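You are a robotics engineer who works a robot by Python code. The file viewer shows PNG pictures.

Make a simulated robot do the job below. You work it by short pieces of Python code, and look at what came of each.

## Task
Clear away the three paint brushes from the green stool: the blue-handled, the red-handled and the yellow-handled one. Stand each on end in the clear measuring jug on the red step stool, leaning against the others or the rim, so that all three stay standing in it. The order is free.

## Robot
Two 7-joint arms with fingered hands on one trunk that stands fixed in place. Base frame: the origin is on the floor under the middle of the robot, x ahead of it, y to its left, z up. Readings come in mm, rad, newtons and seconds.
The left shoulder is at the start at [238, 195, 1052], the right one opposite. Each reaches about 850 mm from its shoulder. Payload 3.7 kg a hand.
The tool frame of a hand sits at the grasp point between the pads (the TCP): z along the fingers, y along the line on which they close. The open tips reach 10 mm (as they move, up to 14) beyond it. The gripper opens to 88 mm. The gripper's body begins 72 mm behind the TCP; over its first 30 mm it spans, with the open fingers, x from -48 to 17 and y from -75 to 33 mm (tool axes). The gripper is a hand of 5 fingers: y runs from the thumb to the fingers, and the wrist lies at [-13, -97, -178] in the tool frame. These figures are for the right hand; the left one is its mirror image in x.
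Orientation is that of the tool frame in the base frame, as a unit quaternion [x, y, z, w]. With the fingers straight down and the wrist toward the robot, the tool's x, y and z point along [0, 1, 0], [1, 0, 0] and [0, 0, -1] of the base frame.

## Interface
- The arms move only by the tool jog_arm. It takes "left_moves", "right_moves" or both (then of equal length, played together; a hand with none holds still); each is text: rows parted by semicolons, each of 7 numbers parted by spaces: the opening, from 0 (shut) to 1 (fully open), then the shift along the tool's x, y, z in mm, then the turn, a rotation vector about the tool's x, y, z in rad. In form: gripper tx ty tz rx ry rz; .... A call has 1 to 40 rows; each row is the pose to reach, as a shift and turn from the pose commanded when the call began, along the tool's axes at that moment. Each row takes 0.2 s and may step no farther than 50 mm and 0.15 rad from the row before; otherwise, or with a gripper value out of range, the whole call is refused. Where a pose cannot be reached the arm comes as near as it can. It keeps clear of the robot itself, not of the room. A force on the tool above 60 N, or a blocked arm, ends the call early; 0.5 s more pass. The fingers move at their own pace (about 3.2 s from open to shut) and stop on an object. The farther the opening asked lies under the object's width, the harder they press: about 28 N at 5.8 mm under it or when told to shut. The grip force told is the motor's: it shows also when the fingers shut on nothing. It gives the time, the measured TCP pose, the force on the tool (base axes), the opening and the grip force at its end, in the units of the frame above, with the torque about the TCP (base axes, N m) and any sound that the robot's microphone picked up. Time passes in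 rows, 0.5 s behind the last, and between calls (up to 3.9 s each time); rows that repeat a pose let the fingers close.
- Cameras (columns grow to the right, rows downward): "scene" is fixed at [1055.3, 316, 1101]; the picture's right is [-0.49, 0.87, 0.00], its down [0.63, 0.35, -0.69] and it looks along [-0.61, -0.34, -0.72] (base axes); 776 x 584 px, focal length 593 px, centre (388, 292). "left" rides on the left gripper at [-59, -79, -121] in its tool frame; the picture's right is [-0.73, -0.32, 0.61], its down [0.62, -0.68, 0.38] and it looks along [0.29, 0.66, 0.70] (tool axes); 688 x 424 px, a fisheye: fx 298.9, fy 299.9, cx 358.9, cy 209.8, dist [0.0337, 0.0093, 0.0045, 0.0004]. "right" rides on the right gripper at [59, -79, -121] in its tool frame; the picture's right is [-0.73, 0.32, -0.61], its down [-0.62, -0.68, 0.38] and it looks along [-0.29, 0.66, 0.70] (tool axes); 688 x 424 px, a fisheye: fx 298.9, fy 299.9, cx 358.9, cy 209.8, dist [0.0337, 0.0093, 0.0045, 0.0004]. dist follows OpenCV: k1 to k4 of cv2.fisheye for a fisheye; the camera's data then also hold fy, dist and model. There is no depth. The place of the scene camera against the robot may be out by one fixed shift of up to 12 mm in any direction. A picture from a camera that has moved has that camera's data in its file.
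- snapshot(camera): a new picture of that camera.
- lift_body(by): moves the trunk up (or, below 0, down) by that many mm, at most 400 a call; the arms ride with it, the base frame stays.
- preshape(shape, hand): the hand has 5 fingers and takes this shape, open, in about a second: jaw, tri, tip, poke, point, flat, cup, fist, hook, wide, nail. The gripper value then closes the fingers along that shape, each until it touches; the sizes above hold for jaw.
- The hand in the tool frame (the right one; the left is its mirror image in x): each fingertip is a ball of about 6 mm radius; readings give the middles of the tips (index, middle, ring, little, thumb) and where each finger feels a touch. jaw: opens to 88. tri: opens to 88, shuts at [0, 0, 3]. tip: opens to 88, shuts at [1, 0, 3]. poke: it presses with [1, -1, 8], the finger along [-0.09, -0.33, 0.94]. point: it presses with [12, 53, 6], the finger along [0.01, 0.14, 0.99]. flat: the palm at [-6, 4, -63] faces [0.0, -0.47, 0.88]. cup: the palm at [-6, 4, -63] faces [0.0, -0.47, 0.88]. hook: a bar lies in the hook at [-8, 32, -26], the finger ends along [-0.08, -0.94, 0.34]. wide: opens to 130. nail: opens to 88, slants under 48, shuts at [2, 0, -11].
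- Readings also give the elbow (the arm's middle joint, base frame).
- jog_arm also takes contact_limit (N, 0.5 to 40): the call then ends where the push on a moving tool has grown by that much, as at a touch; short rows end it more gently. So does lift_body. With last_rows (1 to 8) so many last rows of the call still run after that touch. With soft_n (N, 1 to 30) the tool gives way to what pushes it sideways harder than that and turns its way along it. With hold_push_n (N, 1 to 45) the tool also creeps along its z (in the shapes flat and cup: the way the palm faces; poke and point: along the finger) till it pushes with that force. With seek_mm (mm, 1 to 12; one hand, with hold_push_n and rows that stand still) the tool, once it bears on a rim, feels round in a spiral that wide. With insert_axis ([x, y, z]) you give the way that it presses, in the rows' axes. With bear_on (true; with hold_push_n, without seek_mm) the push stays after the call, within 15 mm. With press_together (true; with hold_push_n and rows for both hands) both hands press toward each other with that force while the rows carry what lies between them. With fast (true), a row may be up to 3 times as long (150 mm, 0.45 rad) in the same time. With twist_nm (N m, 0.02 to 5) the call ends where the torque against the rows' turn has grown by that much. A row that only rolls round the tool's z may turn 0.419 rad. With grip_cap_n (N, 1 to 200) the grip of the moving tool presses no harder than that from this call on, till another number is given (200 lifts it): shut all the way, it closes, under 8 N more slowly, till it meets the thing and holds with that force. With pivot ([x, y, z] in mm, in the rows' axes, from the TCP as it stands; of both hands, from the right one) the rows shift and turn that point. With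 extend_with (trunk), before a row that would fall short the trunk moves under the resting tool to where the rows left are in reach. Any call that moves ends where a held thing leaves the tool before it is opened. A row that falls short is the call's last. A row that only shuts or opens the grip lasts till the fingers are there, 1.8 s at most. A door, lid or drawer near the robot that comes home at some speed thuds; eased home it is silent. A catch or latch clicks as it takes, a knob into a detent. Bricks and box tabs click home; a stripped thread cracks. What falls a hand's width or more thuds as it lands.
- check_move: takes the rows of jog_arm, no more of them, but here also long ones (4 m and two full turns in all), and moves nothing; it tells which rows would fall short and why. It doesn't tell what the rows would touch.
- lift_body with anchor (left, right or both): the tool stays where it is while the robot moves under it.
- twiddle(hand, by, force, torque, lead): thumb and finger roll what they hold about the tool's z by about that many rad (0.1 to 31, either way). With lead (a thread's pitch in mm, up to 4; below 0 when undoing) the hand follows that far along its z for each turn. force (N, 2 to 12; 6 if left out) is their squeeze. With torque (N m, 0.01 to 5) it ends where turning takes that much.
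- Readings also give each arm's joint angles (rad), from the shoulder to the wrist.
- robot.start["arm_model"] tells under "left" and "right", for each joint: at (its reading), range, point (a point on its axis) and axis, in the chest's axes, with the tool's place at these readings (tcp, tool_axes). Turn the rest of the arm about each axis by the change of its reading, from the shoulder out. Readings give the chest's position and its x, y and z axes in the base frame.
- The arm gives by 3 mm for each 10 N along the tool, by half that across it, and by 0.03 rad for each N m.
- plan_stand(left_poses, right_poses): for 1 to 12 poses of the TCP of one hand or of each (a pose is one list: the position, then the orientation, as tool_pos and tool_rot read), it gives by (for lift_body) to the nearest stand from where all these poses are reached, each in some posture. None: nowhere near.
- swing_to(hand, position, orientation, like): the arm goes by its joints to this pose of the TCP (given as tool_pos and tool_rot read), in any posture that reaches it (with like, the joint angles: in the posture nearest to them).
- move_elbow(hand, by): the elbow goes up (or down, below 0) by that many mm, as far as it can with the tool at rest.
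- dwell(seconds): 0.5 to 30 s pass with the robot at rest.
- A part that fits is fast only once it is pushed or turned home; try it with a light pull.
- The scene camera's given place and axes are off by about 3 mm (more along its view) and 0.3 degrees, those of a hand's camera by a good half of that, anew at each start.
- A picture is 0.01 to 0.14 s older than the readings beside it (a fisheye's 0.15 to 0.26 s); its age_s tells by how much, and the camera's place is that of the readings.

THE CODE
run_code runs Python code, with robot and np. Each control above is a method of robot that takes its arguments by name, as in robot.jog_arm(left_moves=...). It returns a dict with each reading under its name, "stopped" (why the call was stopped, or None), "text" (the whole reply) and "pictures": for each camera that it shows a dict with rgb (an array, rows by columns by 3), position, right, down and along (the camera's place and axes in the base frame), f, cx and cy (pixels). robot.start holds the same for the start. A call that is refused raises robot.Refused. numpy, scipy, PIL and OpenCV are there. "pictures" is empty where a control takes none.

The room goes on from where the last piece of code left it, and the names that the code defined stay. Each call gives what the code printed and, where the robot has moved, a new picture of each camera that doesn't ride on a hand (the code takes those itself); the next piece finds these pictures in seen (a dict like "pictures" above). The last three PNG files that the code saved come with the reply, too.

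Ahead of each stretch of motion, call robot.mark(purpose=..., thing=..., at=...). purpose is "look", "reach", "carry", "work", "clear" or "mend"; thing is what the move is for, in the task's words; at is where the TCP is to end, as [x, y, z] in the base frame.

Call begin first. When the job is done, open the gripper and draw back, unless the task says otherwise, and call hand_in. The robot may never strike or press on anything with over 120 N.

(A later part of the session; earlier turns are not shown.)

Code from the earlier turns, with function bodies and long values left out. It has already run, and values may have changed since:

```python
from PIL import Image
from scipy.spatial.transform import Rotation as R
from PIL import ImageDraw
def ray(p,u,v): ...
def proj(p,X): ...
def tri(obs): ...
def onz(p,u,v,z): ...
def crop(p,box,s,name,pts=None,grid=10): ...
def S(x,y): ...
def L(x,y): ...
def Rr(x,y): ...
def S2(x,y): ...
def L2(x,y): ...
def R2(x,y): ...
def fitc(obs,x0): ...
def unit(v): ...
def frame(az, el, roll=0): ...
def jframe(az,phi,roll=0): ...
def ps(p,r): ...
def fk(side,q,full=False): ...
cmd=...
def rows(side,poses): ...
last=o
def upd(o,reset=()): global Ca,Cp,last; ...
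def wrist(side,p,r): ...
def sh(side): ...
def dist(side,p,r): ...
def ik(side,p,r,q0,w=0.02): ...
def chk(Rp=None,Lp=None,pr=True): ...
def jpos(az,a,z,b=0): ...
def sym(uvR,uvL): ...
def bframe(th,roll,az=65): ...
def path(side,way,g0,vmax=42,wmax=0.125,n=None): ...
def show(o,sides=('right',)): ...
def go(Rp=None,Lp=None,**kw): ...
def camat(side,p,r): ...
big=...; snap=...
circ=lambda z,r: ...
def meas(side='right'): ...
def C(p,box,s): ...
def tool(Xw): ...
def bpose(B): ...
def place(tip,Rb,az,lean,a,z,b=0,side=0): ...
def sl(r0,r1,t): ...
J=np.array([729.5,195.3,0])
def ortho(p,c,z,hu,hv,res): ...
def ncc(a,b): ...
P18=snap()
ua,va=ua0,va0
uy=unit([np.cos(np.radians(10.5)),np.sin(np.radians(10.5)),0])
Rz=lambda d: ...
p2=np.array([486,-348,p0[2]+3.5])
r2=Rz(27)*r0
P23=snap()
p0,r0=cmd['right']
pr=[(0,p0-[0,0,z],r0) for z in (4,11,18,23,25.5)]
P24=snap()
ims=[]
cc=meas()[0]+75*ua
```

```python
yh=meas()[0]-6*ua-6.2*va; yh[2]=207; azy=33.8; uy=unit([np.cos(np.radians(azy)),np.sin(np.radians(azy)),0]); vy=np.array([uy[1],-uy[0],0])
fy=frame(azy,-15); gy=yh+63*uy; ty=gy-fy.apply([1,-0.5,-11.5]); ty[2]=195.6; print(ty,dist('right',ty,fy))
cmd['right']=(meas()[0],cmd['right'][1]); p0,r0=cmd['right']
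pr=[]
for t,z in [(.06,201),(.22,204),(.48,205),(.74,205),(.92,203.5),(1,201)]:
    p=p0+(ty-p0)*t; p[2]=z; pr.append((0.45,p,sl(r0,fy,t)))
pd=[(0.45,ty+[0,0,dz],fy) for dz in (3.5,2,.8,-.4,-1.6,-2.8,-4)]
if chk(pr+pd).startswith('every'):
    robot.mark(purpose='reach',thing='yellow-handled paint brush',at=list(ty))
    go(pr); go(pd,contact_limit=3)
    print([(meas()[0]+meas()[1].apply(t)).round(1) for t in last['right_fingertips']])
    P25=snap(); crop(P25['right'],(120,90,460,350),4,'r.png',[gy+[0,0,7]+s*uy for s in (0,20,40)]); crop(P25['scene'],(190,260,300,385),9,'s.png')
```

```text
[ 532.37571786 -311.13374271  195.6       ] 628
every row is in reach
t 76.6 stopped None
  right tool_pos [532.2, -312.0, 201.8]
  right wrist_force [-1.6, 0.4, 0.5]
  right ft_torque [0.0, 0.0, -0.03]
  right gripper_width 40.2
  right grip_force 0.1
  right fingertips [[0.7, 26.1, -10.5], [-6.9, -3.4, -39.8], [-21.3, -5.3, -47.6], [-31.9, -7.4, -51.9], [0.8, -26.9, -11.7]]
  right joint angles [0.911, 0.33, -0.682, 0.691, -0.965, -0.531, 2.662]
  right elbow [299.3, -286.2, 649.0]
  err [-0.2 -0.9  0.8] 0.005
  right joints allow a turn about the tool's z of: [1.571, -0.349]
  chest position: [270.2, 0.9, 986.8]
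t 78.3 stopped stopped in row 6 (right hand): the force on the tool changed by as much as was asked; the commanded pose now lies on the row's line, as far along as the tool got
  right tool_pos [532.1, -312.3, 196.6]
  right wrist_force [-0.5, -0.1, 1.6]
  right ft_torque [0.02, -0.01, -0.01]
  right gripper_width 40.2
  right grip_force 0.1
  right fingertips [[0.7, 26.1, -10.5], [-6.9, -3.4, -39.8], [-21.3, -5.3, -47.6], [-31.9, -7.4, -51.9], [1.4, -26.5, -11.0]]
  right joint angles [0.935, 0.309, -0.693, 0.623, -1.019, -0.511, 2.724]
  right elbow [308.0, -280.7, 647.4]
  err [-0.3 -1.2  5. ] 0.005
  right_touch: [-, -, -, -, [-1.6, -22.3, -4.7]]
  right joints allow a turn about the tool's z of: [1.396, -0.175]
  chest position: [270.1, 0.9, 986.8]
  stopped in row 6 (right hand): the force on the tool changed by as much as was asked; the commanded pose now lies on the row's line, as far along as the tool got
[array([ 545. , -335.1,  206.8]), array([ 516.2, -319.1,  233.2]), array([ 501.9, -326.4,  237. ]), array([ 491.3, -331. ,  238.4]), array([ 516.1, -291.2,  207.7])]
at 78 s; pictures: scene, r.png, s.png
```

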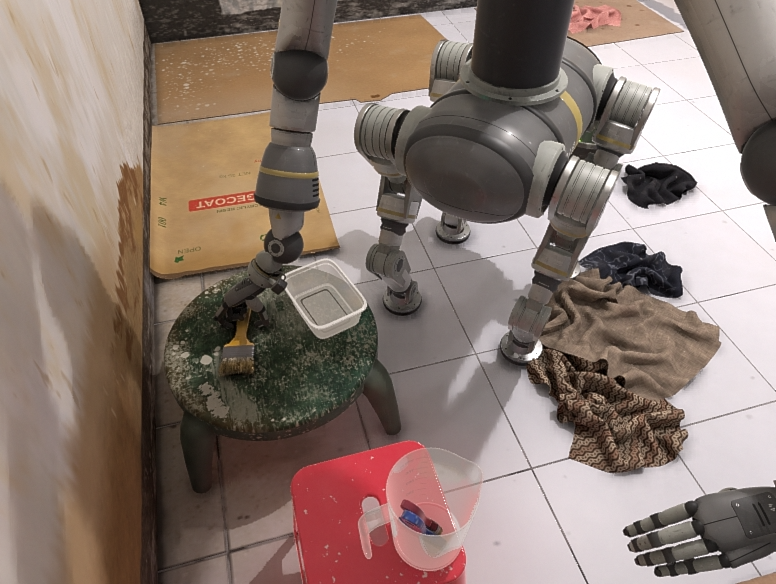

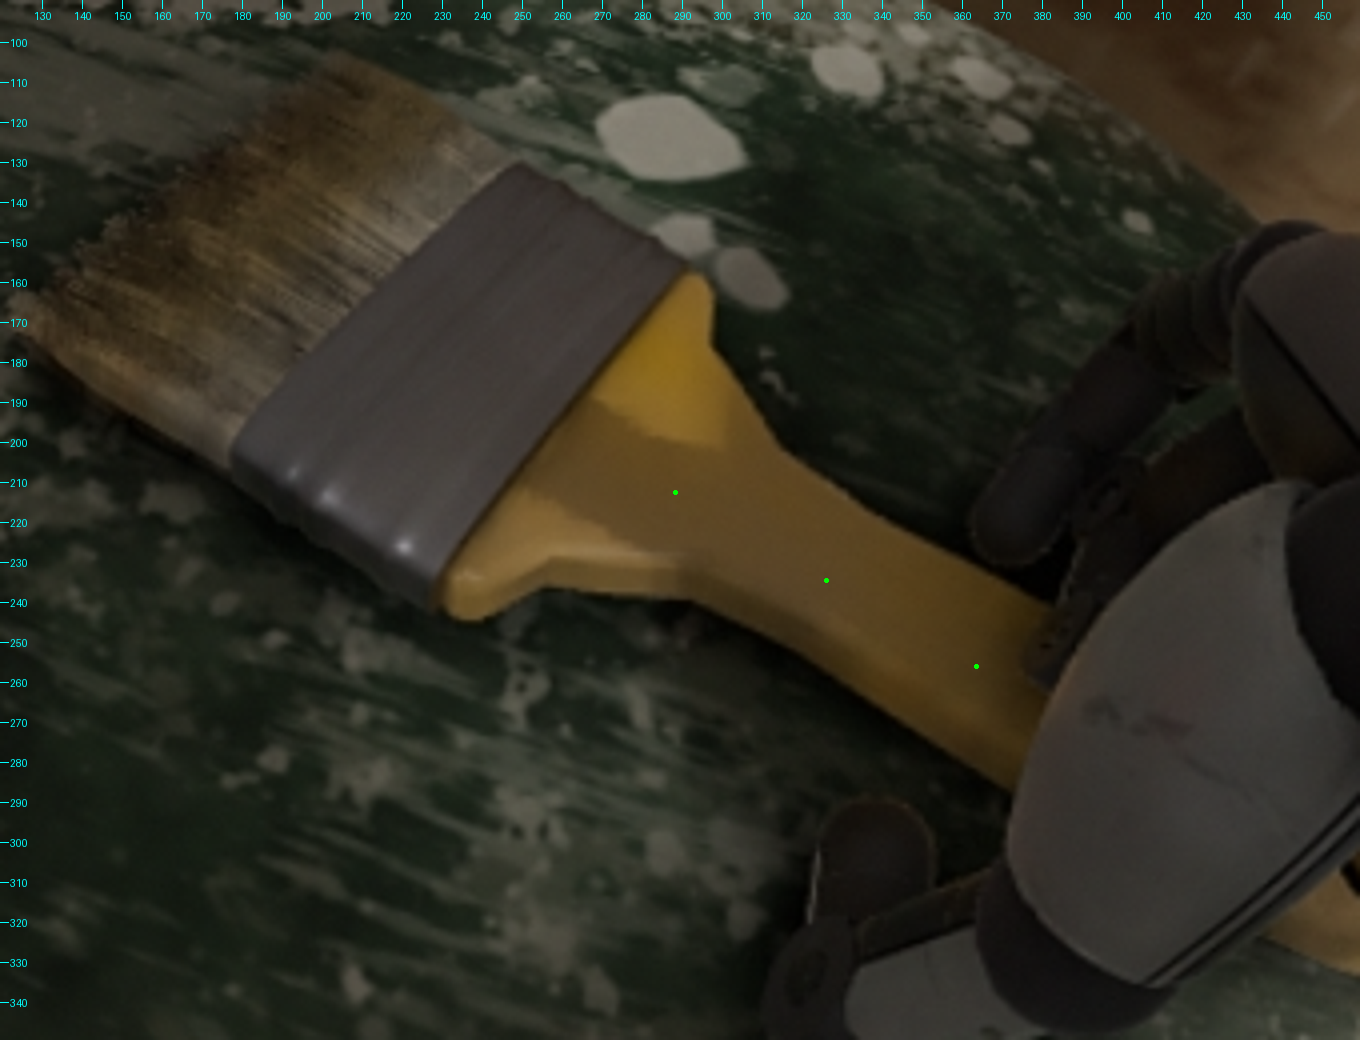

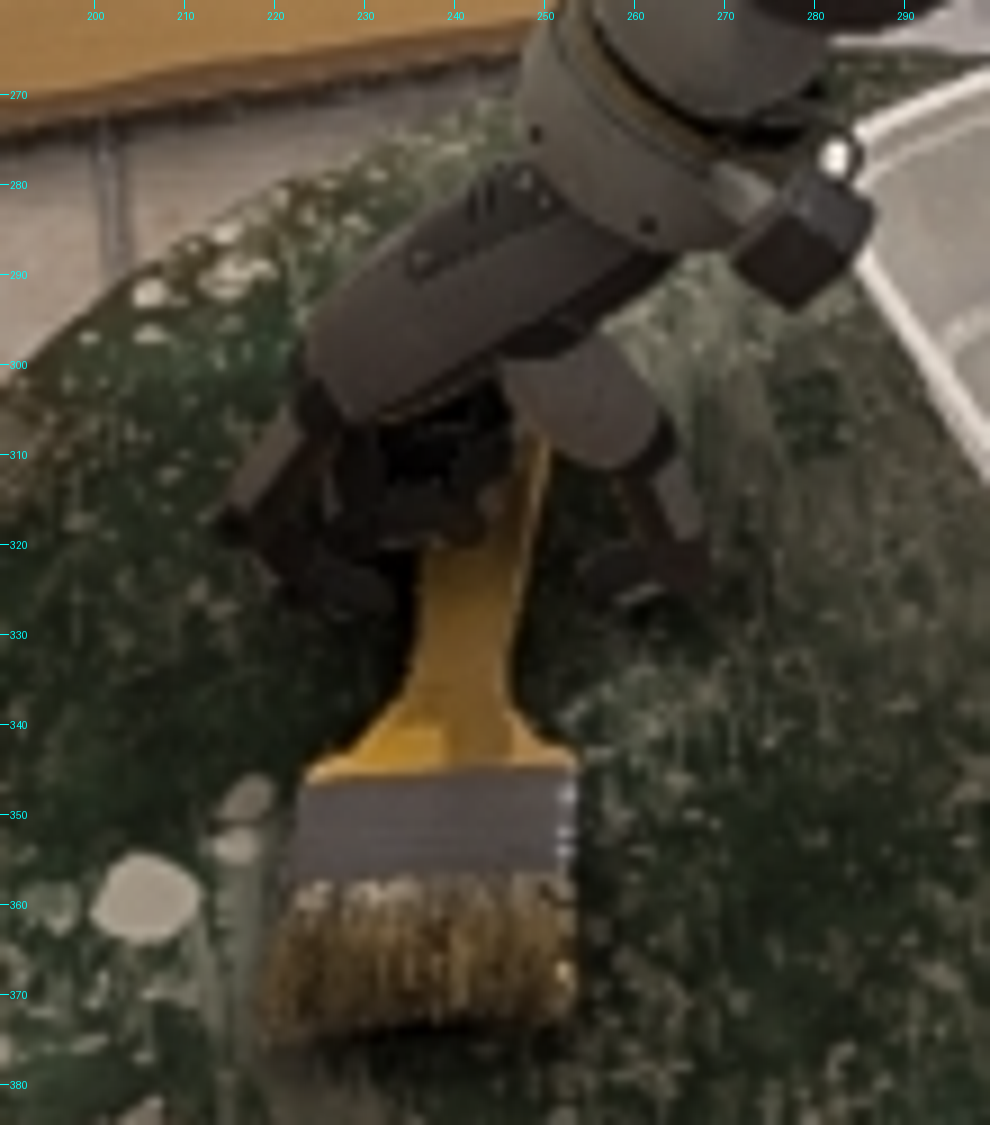

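```python
p0,r0=cmd['right']
go([(0,p0,r0)]*2,grip_cap_n=12)
P26=snap('right'); crop(P26['right'],(120,90,460,350),4,'r0.png')
if last['right_grip_force']>9 and last['right_gripper_width']>16:
    robot.mark(purpose='carry',thing='yellow-handled paint brush',at=list(jpos(0,5,400)))
    go([(0,p0+[0,0,z],r0) for z in (3,8,15,23,31,37,40)])
    P27=snap(); crop(P27['right'],(100,90,440,350),4,'r.png'); crop(P27['scene'],(190,260,300,385),9,'s.png')
```

```text
t 80.4 stopped None
  right tool_pos [532.3, -312.3, 196.5]
  right wrist_force [-0.4, -0.7, -0.2]
  right ft_torque [-0.01, -0.01, 0.0]
  right gripper_width 14.1
  right grip_force 11.9
  right fingertips [[2.5, 11.8, -9.8], [-7.4, -3.0, -45.9], [-21.1, -6.5, -50.5], [-29.6, -6.5, -56.6], [1.3, -15.4, -11.5]]
  right joint angles [0.937, 0.307, -0.693, 0.62, -1.023, -0.511, 2.728]
  right elbow [306.3, -278.9, 650.4]
  err [ 0.2  0.  -0.1] 0.002
  left_mean force: [0.03, 0.18, 0.12]
  right_mean force: [0.03, -0.01, 0.33]
  right_touch: [[1.9, 9.3, -9.5], -, -, -, [1.9, -11.5, -11.1]]
  right joints allow a turn about the tool's z of: [1.396, -0.175]
  chest position: [270.2, 0.9, 986.8]
at 80 s; pictures: scene, r0.png
```

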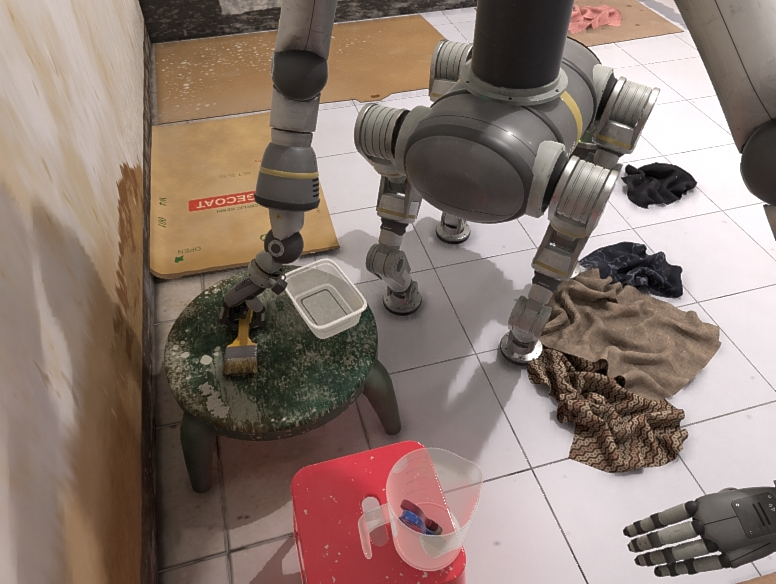

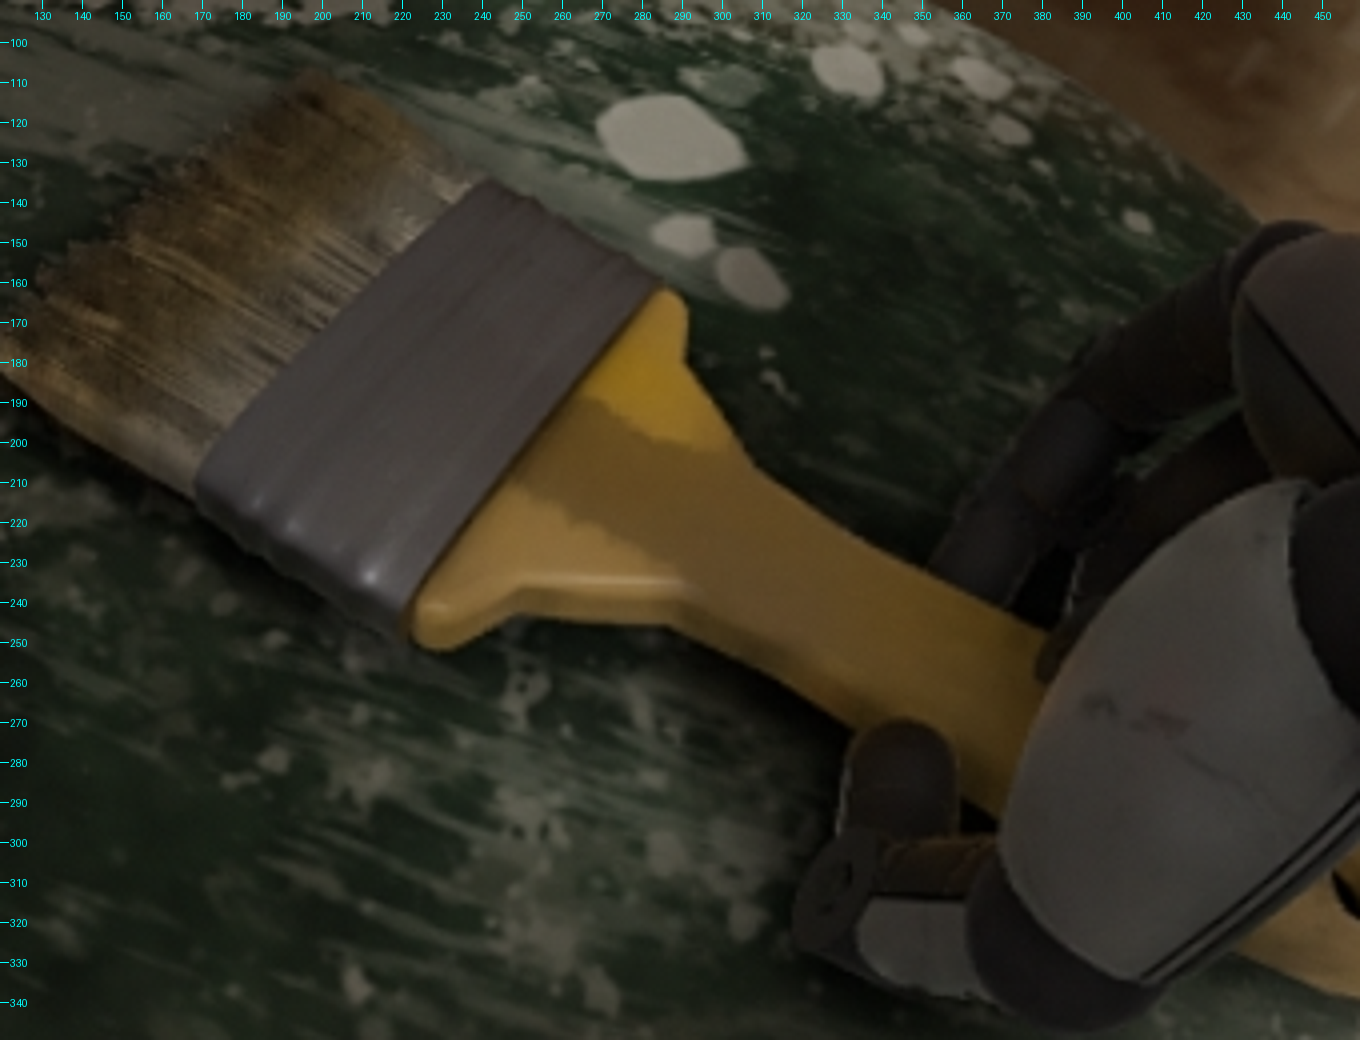

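```python
robot.mark(purpose='carry',thing='yellow-handled paint brush',at=list(jpos(0,5,400)))
go([(0,p0+[0,0,z],r0) for z in (3,8,15,22,28,32)])
P27=snap(); crop(P27['right'],(100,90,440,350),4,'r.png'); crop(P27['scene'],(190,260,300,385),9,'s.png')
```

```text
t 82.0 stopped None
  right tool_pos [531.1, -312.3, 228.1]
  right wrist_force [-0.2, -0.2, -0.8]
  right ft_torque [-0.04, 0.03, 0.01]
  right gripper_width 14.0
  right grip_force 12.0
  right fingertips [[2.5, 11.8, -9.8], [-7.6, -2.7, -49.5], [-21.5, -5.7, -56.0], [-30.8, -5.3, -59.3], [1.3, -15.4, -11.5]]
  right joint angles [0.819, 0.408, -0.642, 0.944, -0.787, -0.611, 2.45]
  right elbow [271.3, -308.7, 657.7]
  err [-1.   0.  -0.5] 0.005
  right_touch: [[1.7, 9.6, -9.1], -, -, -, [1.4, -12.4, -10.9]]
  right joints allow a turn about the tool's z of: [2.094, -0.698]
  chest position: [270.2, 0.9, 986.8]
at 82 s; pictures: scene, r.png, s.png
```

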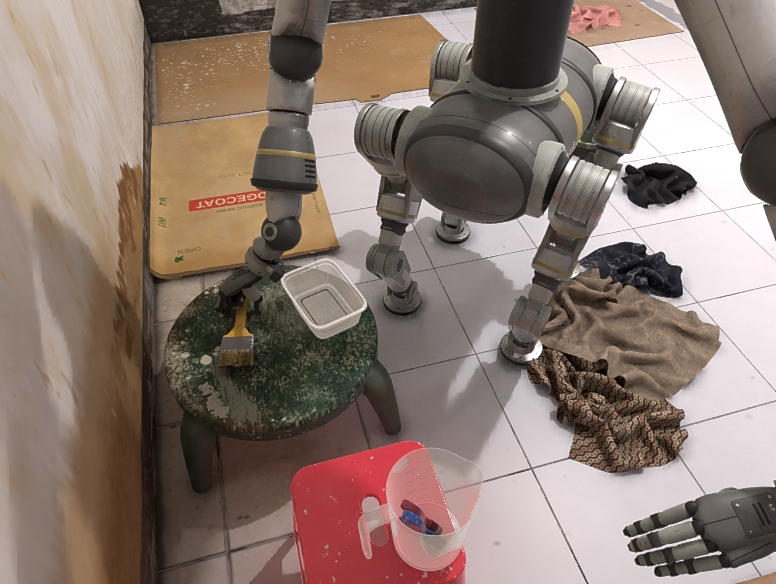

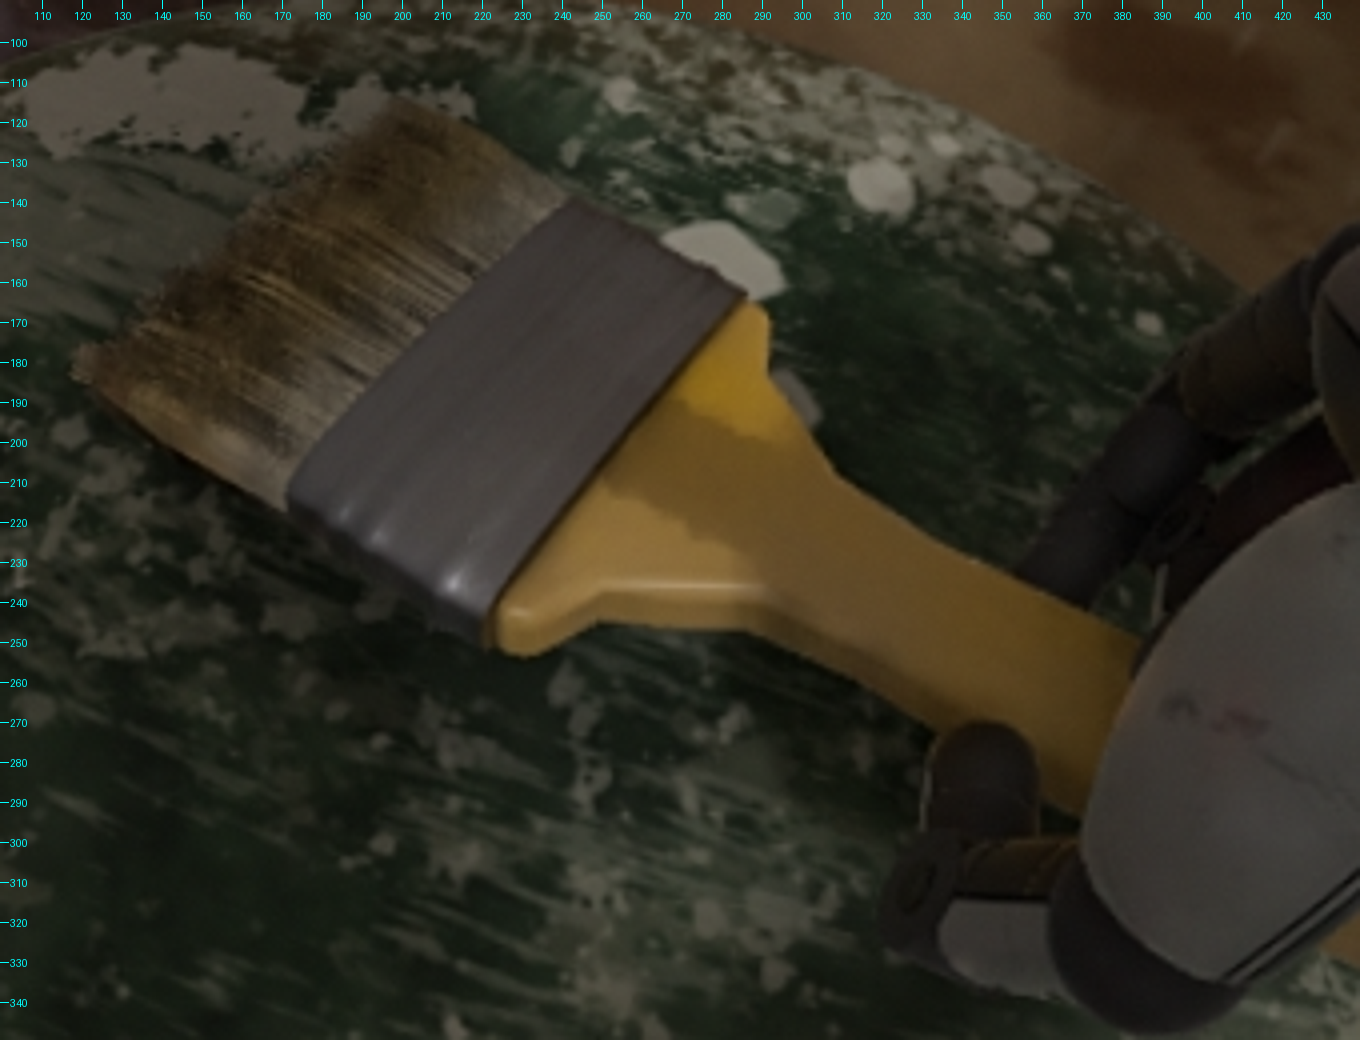

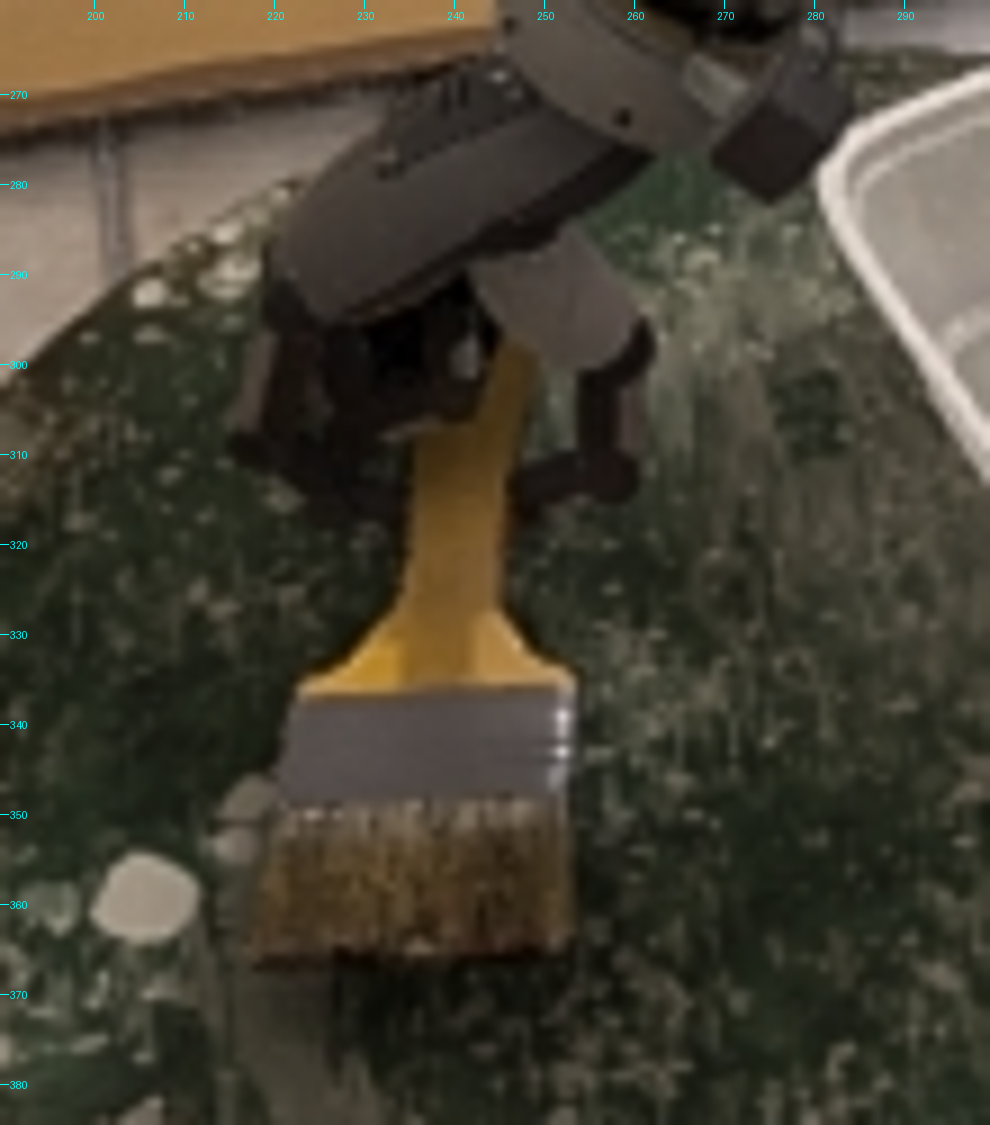

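```python
s_=C(P27['scene'],(190,260),9); r_=C(P27['right'],(100,90),4)
B={}
for k,o in {'fo':[s_(298,697),r_(747,293)],'fi':[s_(572,686),r_(494,600)],'bo':[s_(250,958),r_(405,97)],'bi':[s_(574,948),r_(75,360)]}.items():
    x,e=tri(o); B[k]=tool(x); print(k,x,e,B[k].round(1))
B['hole']=np.array([2,-1.3,-12.]); tip,Rb=bpose(B); print(tip,np.linalg.norm(tip-B['hole']),np.degrees(Rb.as_rotvec()))
l_=C(P18['left'],(370,0),5); r_=C(P18['right'],(0,0),2)
print('red foot',tri([l_(598,1076),r_(272,195)])[0]-J,[onz(*q,239)-J for q in (l_(598,1076),l_(638,975),r_(272,195),r_(158,290))],'blue',[onz(*q,239)-J for q in (l_(528,1120),l_(590,945))])
AZ=1
pe,re_=place(tip,Rb,AZ,9,-24,283,-2); ra=re_; print(dist('right',pe,re_))
p0,r0=cmd['right']
w1=[(0,p0+[0,15,68],sl(r0,ra,.06)),(0,[540,-225,395],sl(r0,ra,.4)),(0,[560,-140,468],sl(r0,ra,.8))]
w2=[(0,[640,50,525],sl(r0,ra,.97)),(0,pe+[0,0,130],ra)]
pr=path('right',w1,0,vmax=30,wmax=.11); print(len(pr))
if chk(pr+w2+[(0,pe,re_)]).startswith('every'):
    robot.mark(purpose='carry',thing='yellow-handled paint brush',at=list(pe))
    go(pr)
    P28=snap(); crop(P28['right'],(100,90,440,350),4,'r.png')
```

```text
fo [ 589.  -300.3  245.4] [0.3, 0.3] [57.4 22.3 -2.7]
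fi [ 559.3 -254.3  245.7] [2.1, 2.1] [ 58.4 -32.4  -2.7]
bo [ 642.2 -270.7  237.8] [1.2, 1.2] [114.   27.4  20.3]
bi [ 609.1 -217.9  237.1] [3.3, 3.3] [115.7 -34.9  21.5]
[114.89398187  -3.75571002  20.89001131] 117.6130711183625 [ -0.01717472 -16.24014059  -1.21502315]
red foot [ -6.5  13.6 235.9] [array([ -5.7,  15.3, 239. ]), array([-10.1, -27.3, 239. ]), array([-10.5,  11.1, 239. ]), array([ -3.5, -35.5, 239. ])] blue [array([ 12.3,  33.6, 239. ]), array([  8.9, -40.9, 239. ])]
642
23
every row is in reach
t 87.0 stopped None
  right tool_pos [560.5, -138.8, 470.1]
  right wrist_force [-0.4, 0.0, -0.5]
  right ft_torque [0.03, 0.0, 0.01]
  right gripper_width 14.0
  right grip_force 11.7
  right fingertips [[2.5, 11.8, -9.8], [-7.6, -2.7, -49.5], [-21.5, -5.7, -56.0], [-30.8, -5.3, -59.3], [1.3, -15.4, -11.5]]
  right joint angles [0.953, 0.859, -1.304, 1.831, -1.485, -0.826, 1.182]
  right elbow [293.8, -427.8, 734.3]
  err [0.5 1.2 2.1] 0.004
  right_touch: [[2.7, 8.8, -8.9], -, -, -, [0.8, -13.2, -11.2]]
  right joints allow a turn about the tool's z of: [0.349, -3.665]
  chest position: [270.2, 0.9, 987.0]
at 87 s; pictures: scene, r.png
```

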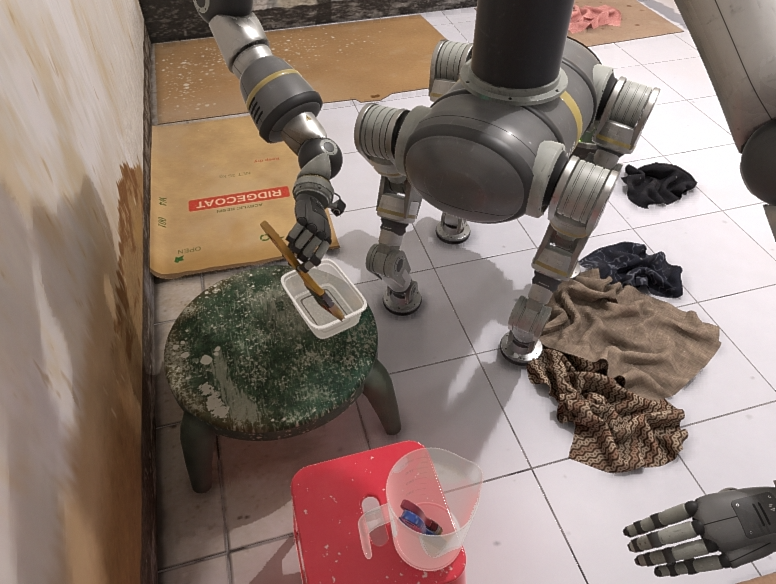

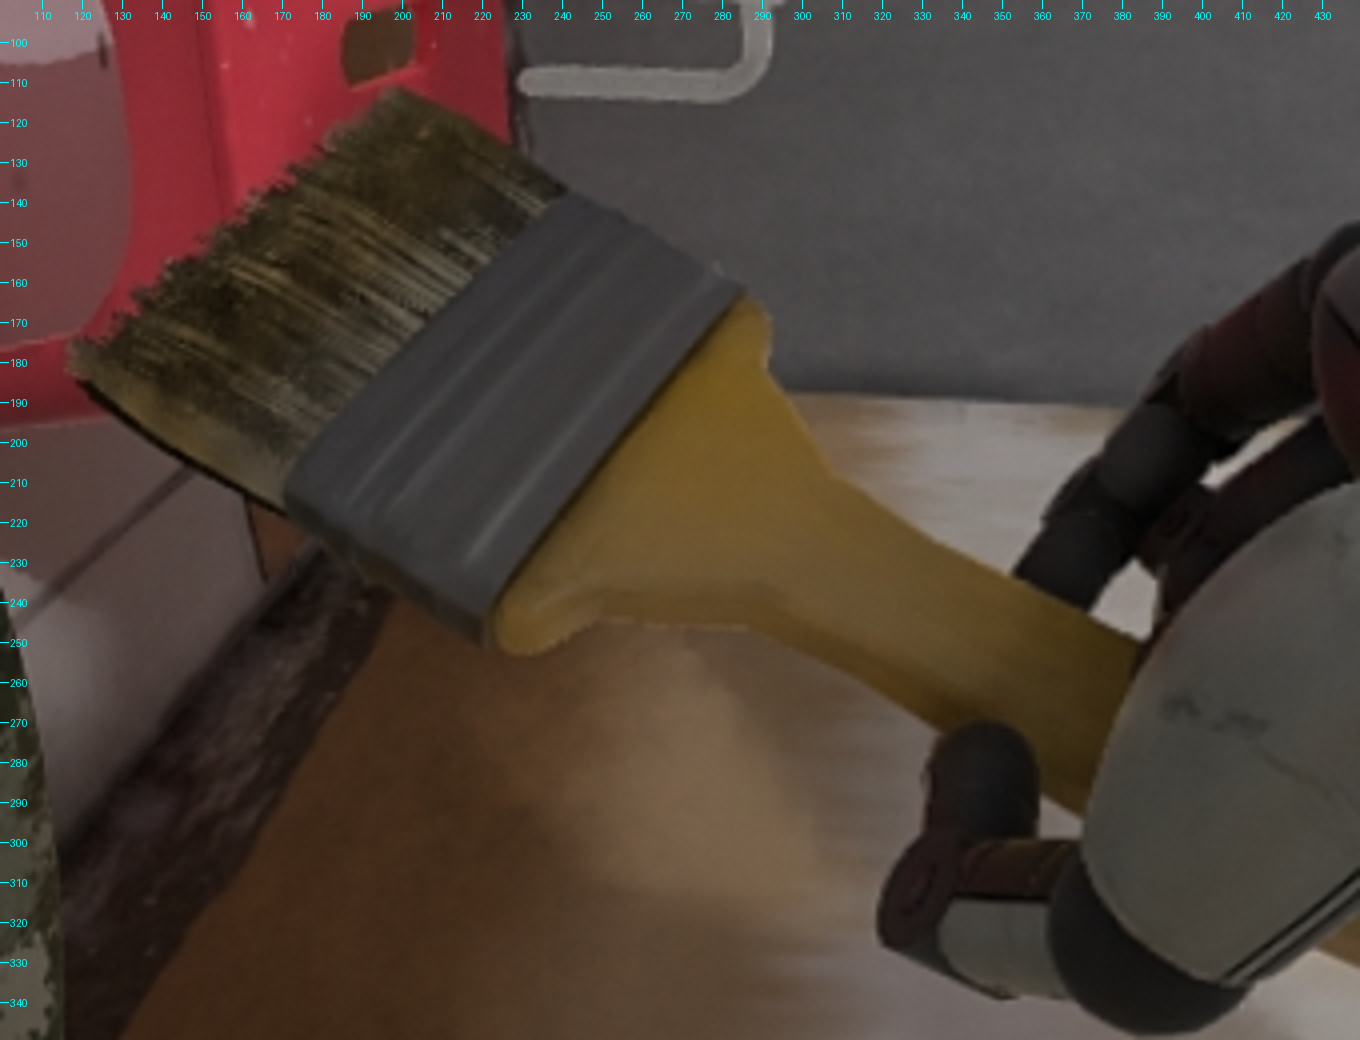

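```python
cmd['right']=(meas()[0]-[0,.5,1],cmd['right'][1]); p0,r0=cmd['right']
pb,_=place(tip,Rb,AZ,9,-38,420,-30); pc,_=place(tip,Rb,AZ,9,-19,386,-3); pd,_=place(tip,Rb,AZ,9,-21,298,-4)
pr=path('right',[(0,[638,48,524],sl(r0,ra,.8)),(0,pb,ra),(0,pc,ra),(0,pd,ra)],0,vmax=28,wmax=.11)
cs=[[(np.hypot(*(x-J)[:2]),x[2]) for x in (p+r.apply(B['bo']),p+r.apply(B['bi']))] for g,p,r in pr]
print(np.round(cs[-9:]).tolist())
safe=all(rad<46 or rad>150 or z>398 for c in cs for rad,z in c)
if safe and chk(pr).startswith('every'):
    go(pr)
    P29=snap(); big(P29['right'],'r.png'); crop(P29['left'],(370,0,570,250),5,'l.png',circ(233.4,48.5)); crop(P29['scene'],(340,400,540,584),6,'s.png')
    print(meas()[0]+meas()[1].apply(tip)-J,dist('right',*meas()))
```

```text
[[[79.0, 421.0], [122.0, 416.0]], [[56.0, 421.0], [96.0, 418.0]], [[38.0, 422.0], [73.0, 418.0]], [[32.0, 407.0], [49.0, 404.0]], [[34.0, 382.0], [39.0, 379.0]], [[34.0, 358.0], [39.0, 355.0]], [[34.0, 330.0], [40.0, 327.0]], [[34.0, 310.0], [40.0, 307.0]], [[34.0, 300.0], [41.0, 296.0]]]
every row is in reach
t 91.4 stopped None
  right tool_pos [740.4, 191.7, 407.1]
  right wrist_force [-0.3, 0.0, -0.2]
  right ft_torque [-0.02, -0.02, -0.01]
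  right gripper_width 14.1
  right grip_force 11.9
  right fingertips [[2.5, 11.8, -9.8], [-7.6, -2.7, -49.5], [-21.3, -3.6, -54.6], [-30.8, -5.3, -59.3], [2.9, -16.0, -12.0]]
  right joint angles [1.497, -0.229, -1.597, 0.499, -1.597, -0.45, 1.267]
  right elbow [453.3, -89.7, 705.6]
  err [ 1.7 -1.  -3.8] 0.004
  right_touch: [[2.3, 9.0, -10.6], -, -, -, [2.1, -12.3, -10.7]]
  right joints allow a turn about the tool's z of: [0.0, 0.0]
  chest position: [270.2, 0.8, 986.9]
[-19.01260611  -5.12287109 294.16620586] 635
at 91 s; pictures: scene, r.png, l.png, s.png
```

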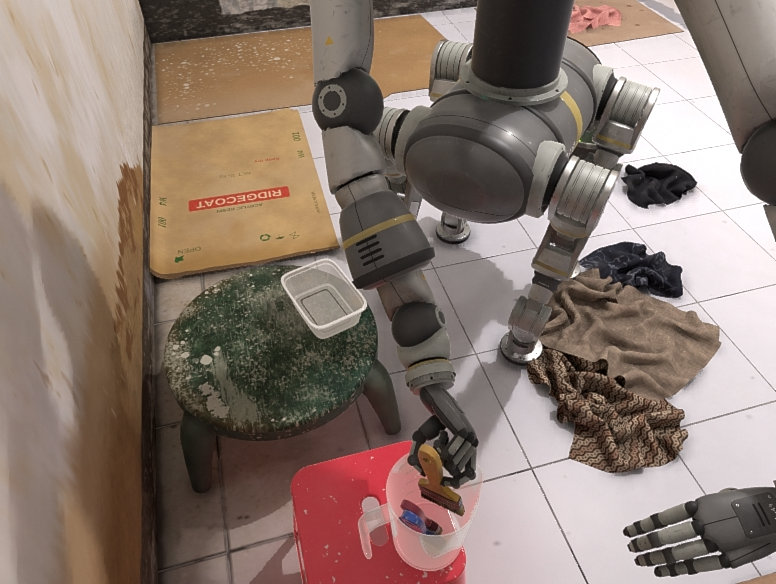

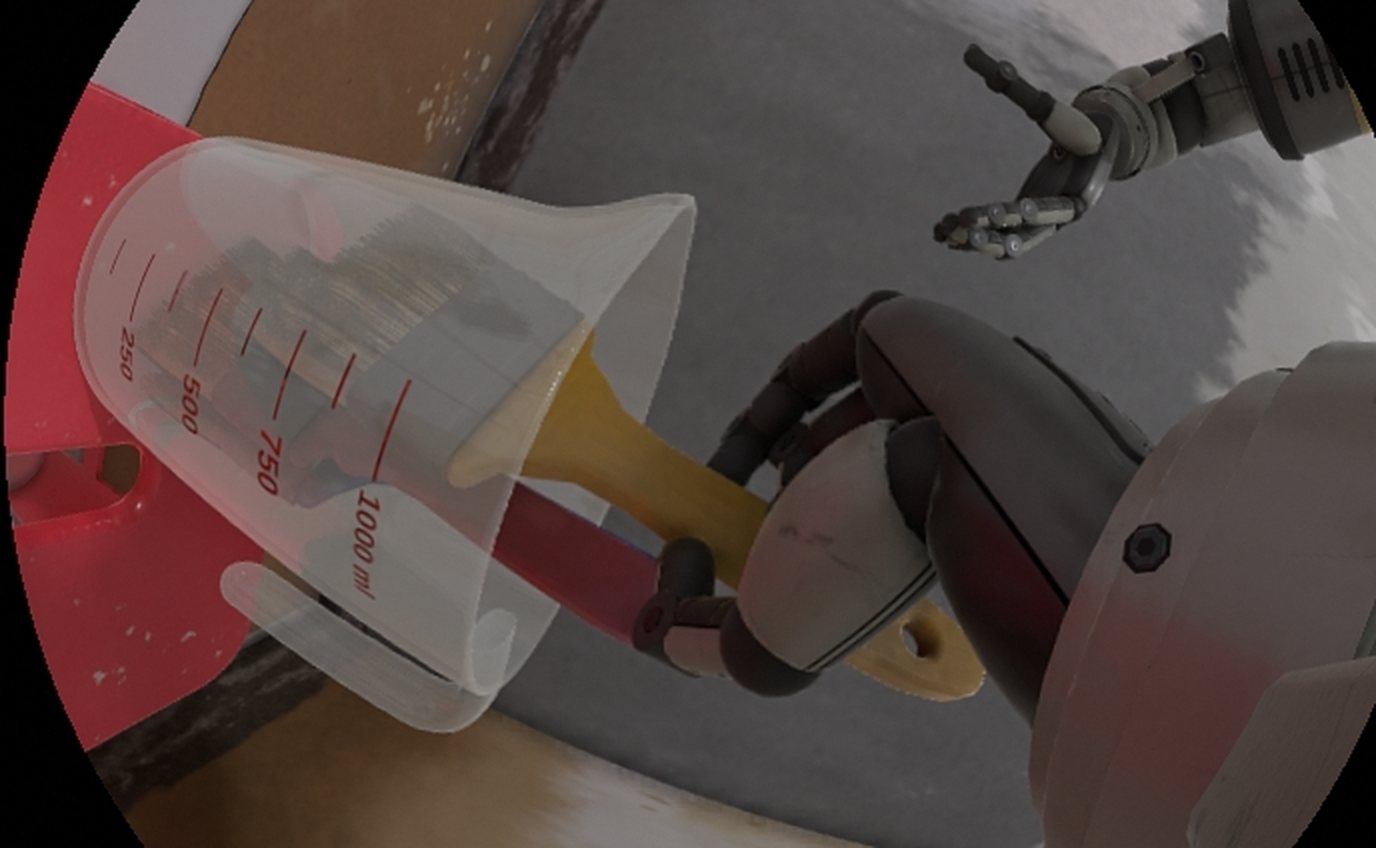

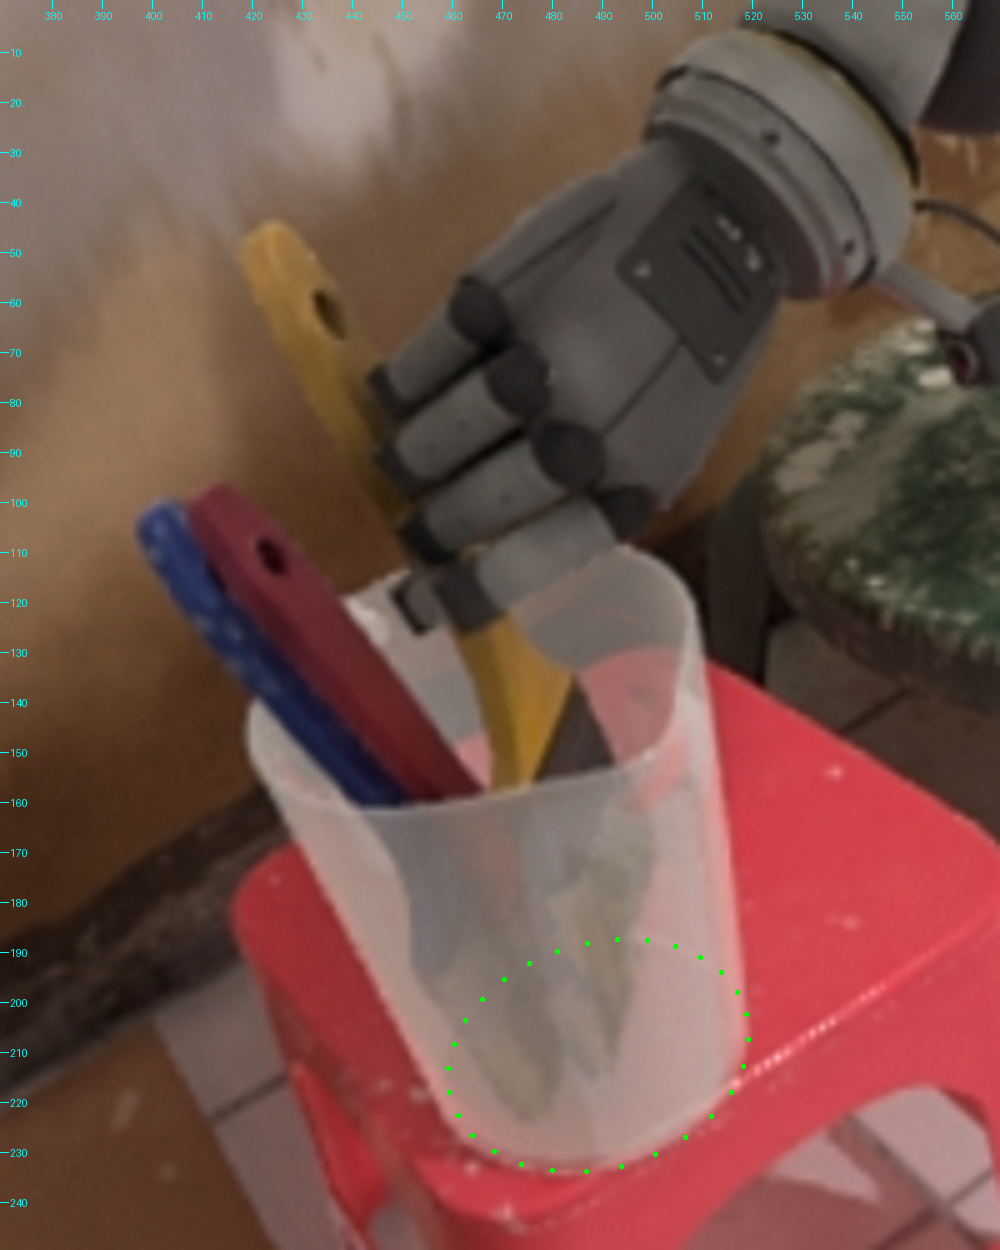

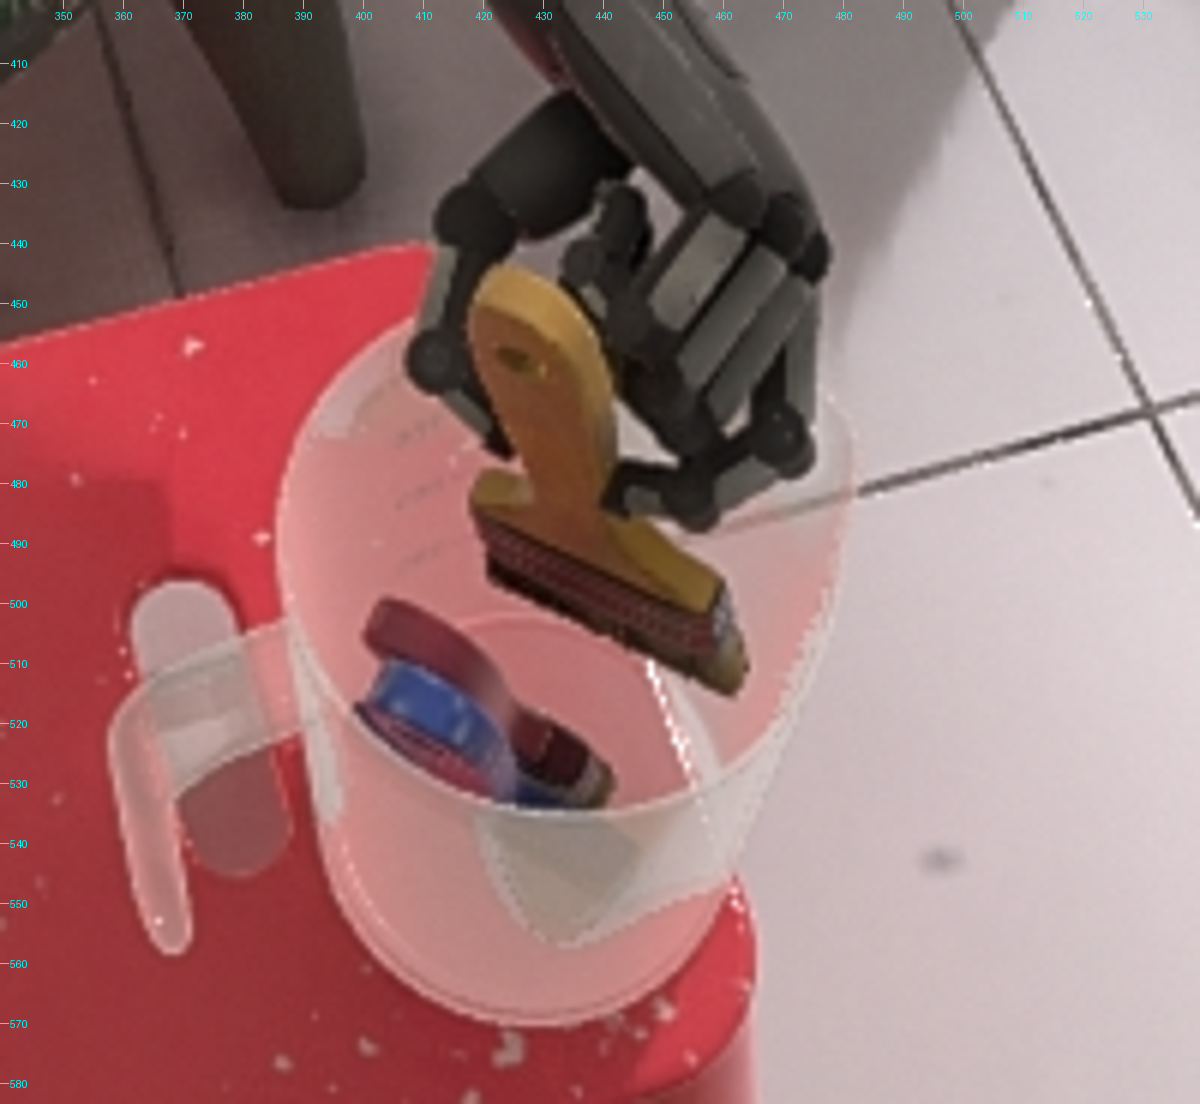

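```python
cmd['right']=(meas()[0],cmd['right'][1]); p0,r0=cmd['right']
p3,r3=place(tip,Rb,AZ,10,-23,286,-5); print(dist('right',p3,r3))
pr=[(0,p0+(p3-p0)*t,sl(r0,r3,t)) for t in (.3,.7,.95,1)]
pr+=[(0.22,p3,r3),(0.22,p3,r3),(0.27,p3,r3),(0.27,p3,r3),(0.42,p3,r3)]
if chk(pr).startswith('every'):
    go(pr)
    P30=snap(); big(P30['right'],'r.png'); crop(P30['left'],(370,0,570,250),5,'l.png',circ(233.4,48.5)); crop(P30['scene'],(340,400,540,584),6,'s.png')
```

```text
639
every row is in reach
t 94.5 stopped None
  right tool_pos [737.7, 194.8, 400.0]
  right wrist_force [0.7, -0.1, -0.4]
  right ft_torque [0.01, 0.03, -0.01]
  right gripper_width 36.7
  right grip_force 0.0
  right fingertips [[0.4, 23.2, -9.9], [-7.1, -3.6, -40.0], [-20.8, -6.7, -48.7], [-30.7, -6.5, -52.8], [1.0, -26.3, -10.6]]
  right joint angles [1.499, -0.267, -1.632, 0.419, -1.628, -0.449, 1.347]
  right elbow [452.4, -79.8, 705.8]
  err [-0.9  3.1  1.7] 0.006
  left_mean force: [0.0, -0.06, -0.05]
  right_mean force: [0.06, -0.05, -0.14]
  right joints allow a turn about the tool's z of: [0.0, 0.0]
  chest position: [270.2, 0.9, 986.9]
at 94 s; pictures: scene, r.png, l.png, s.png
```

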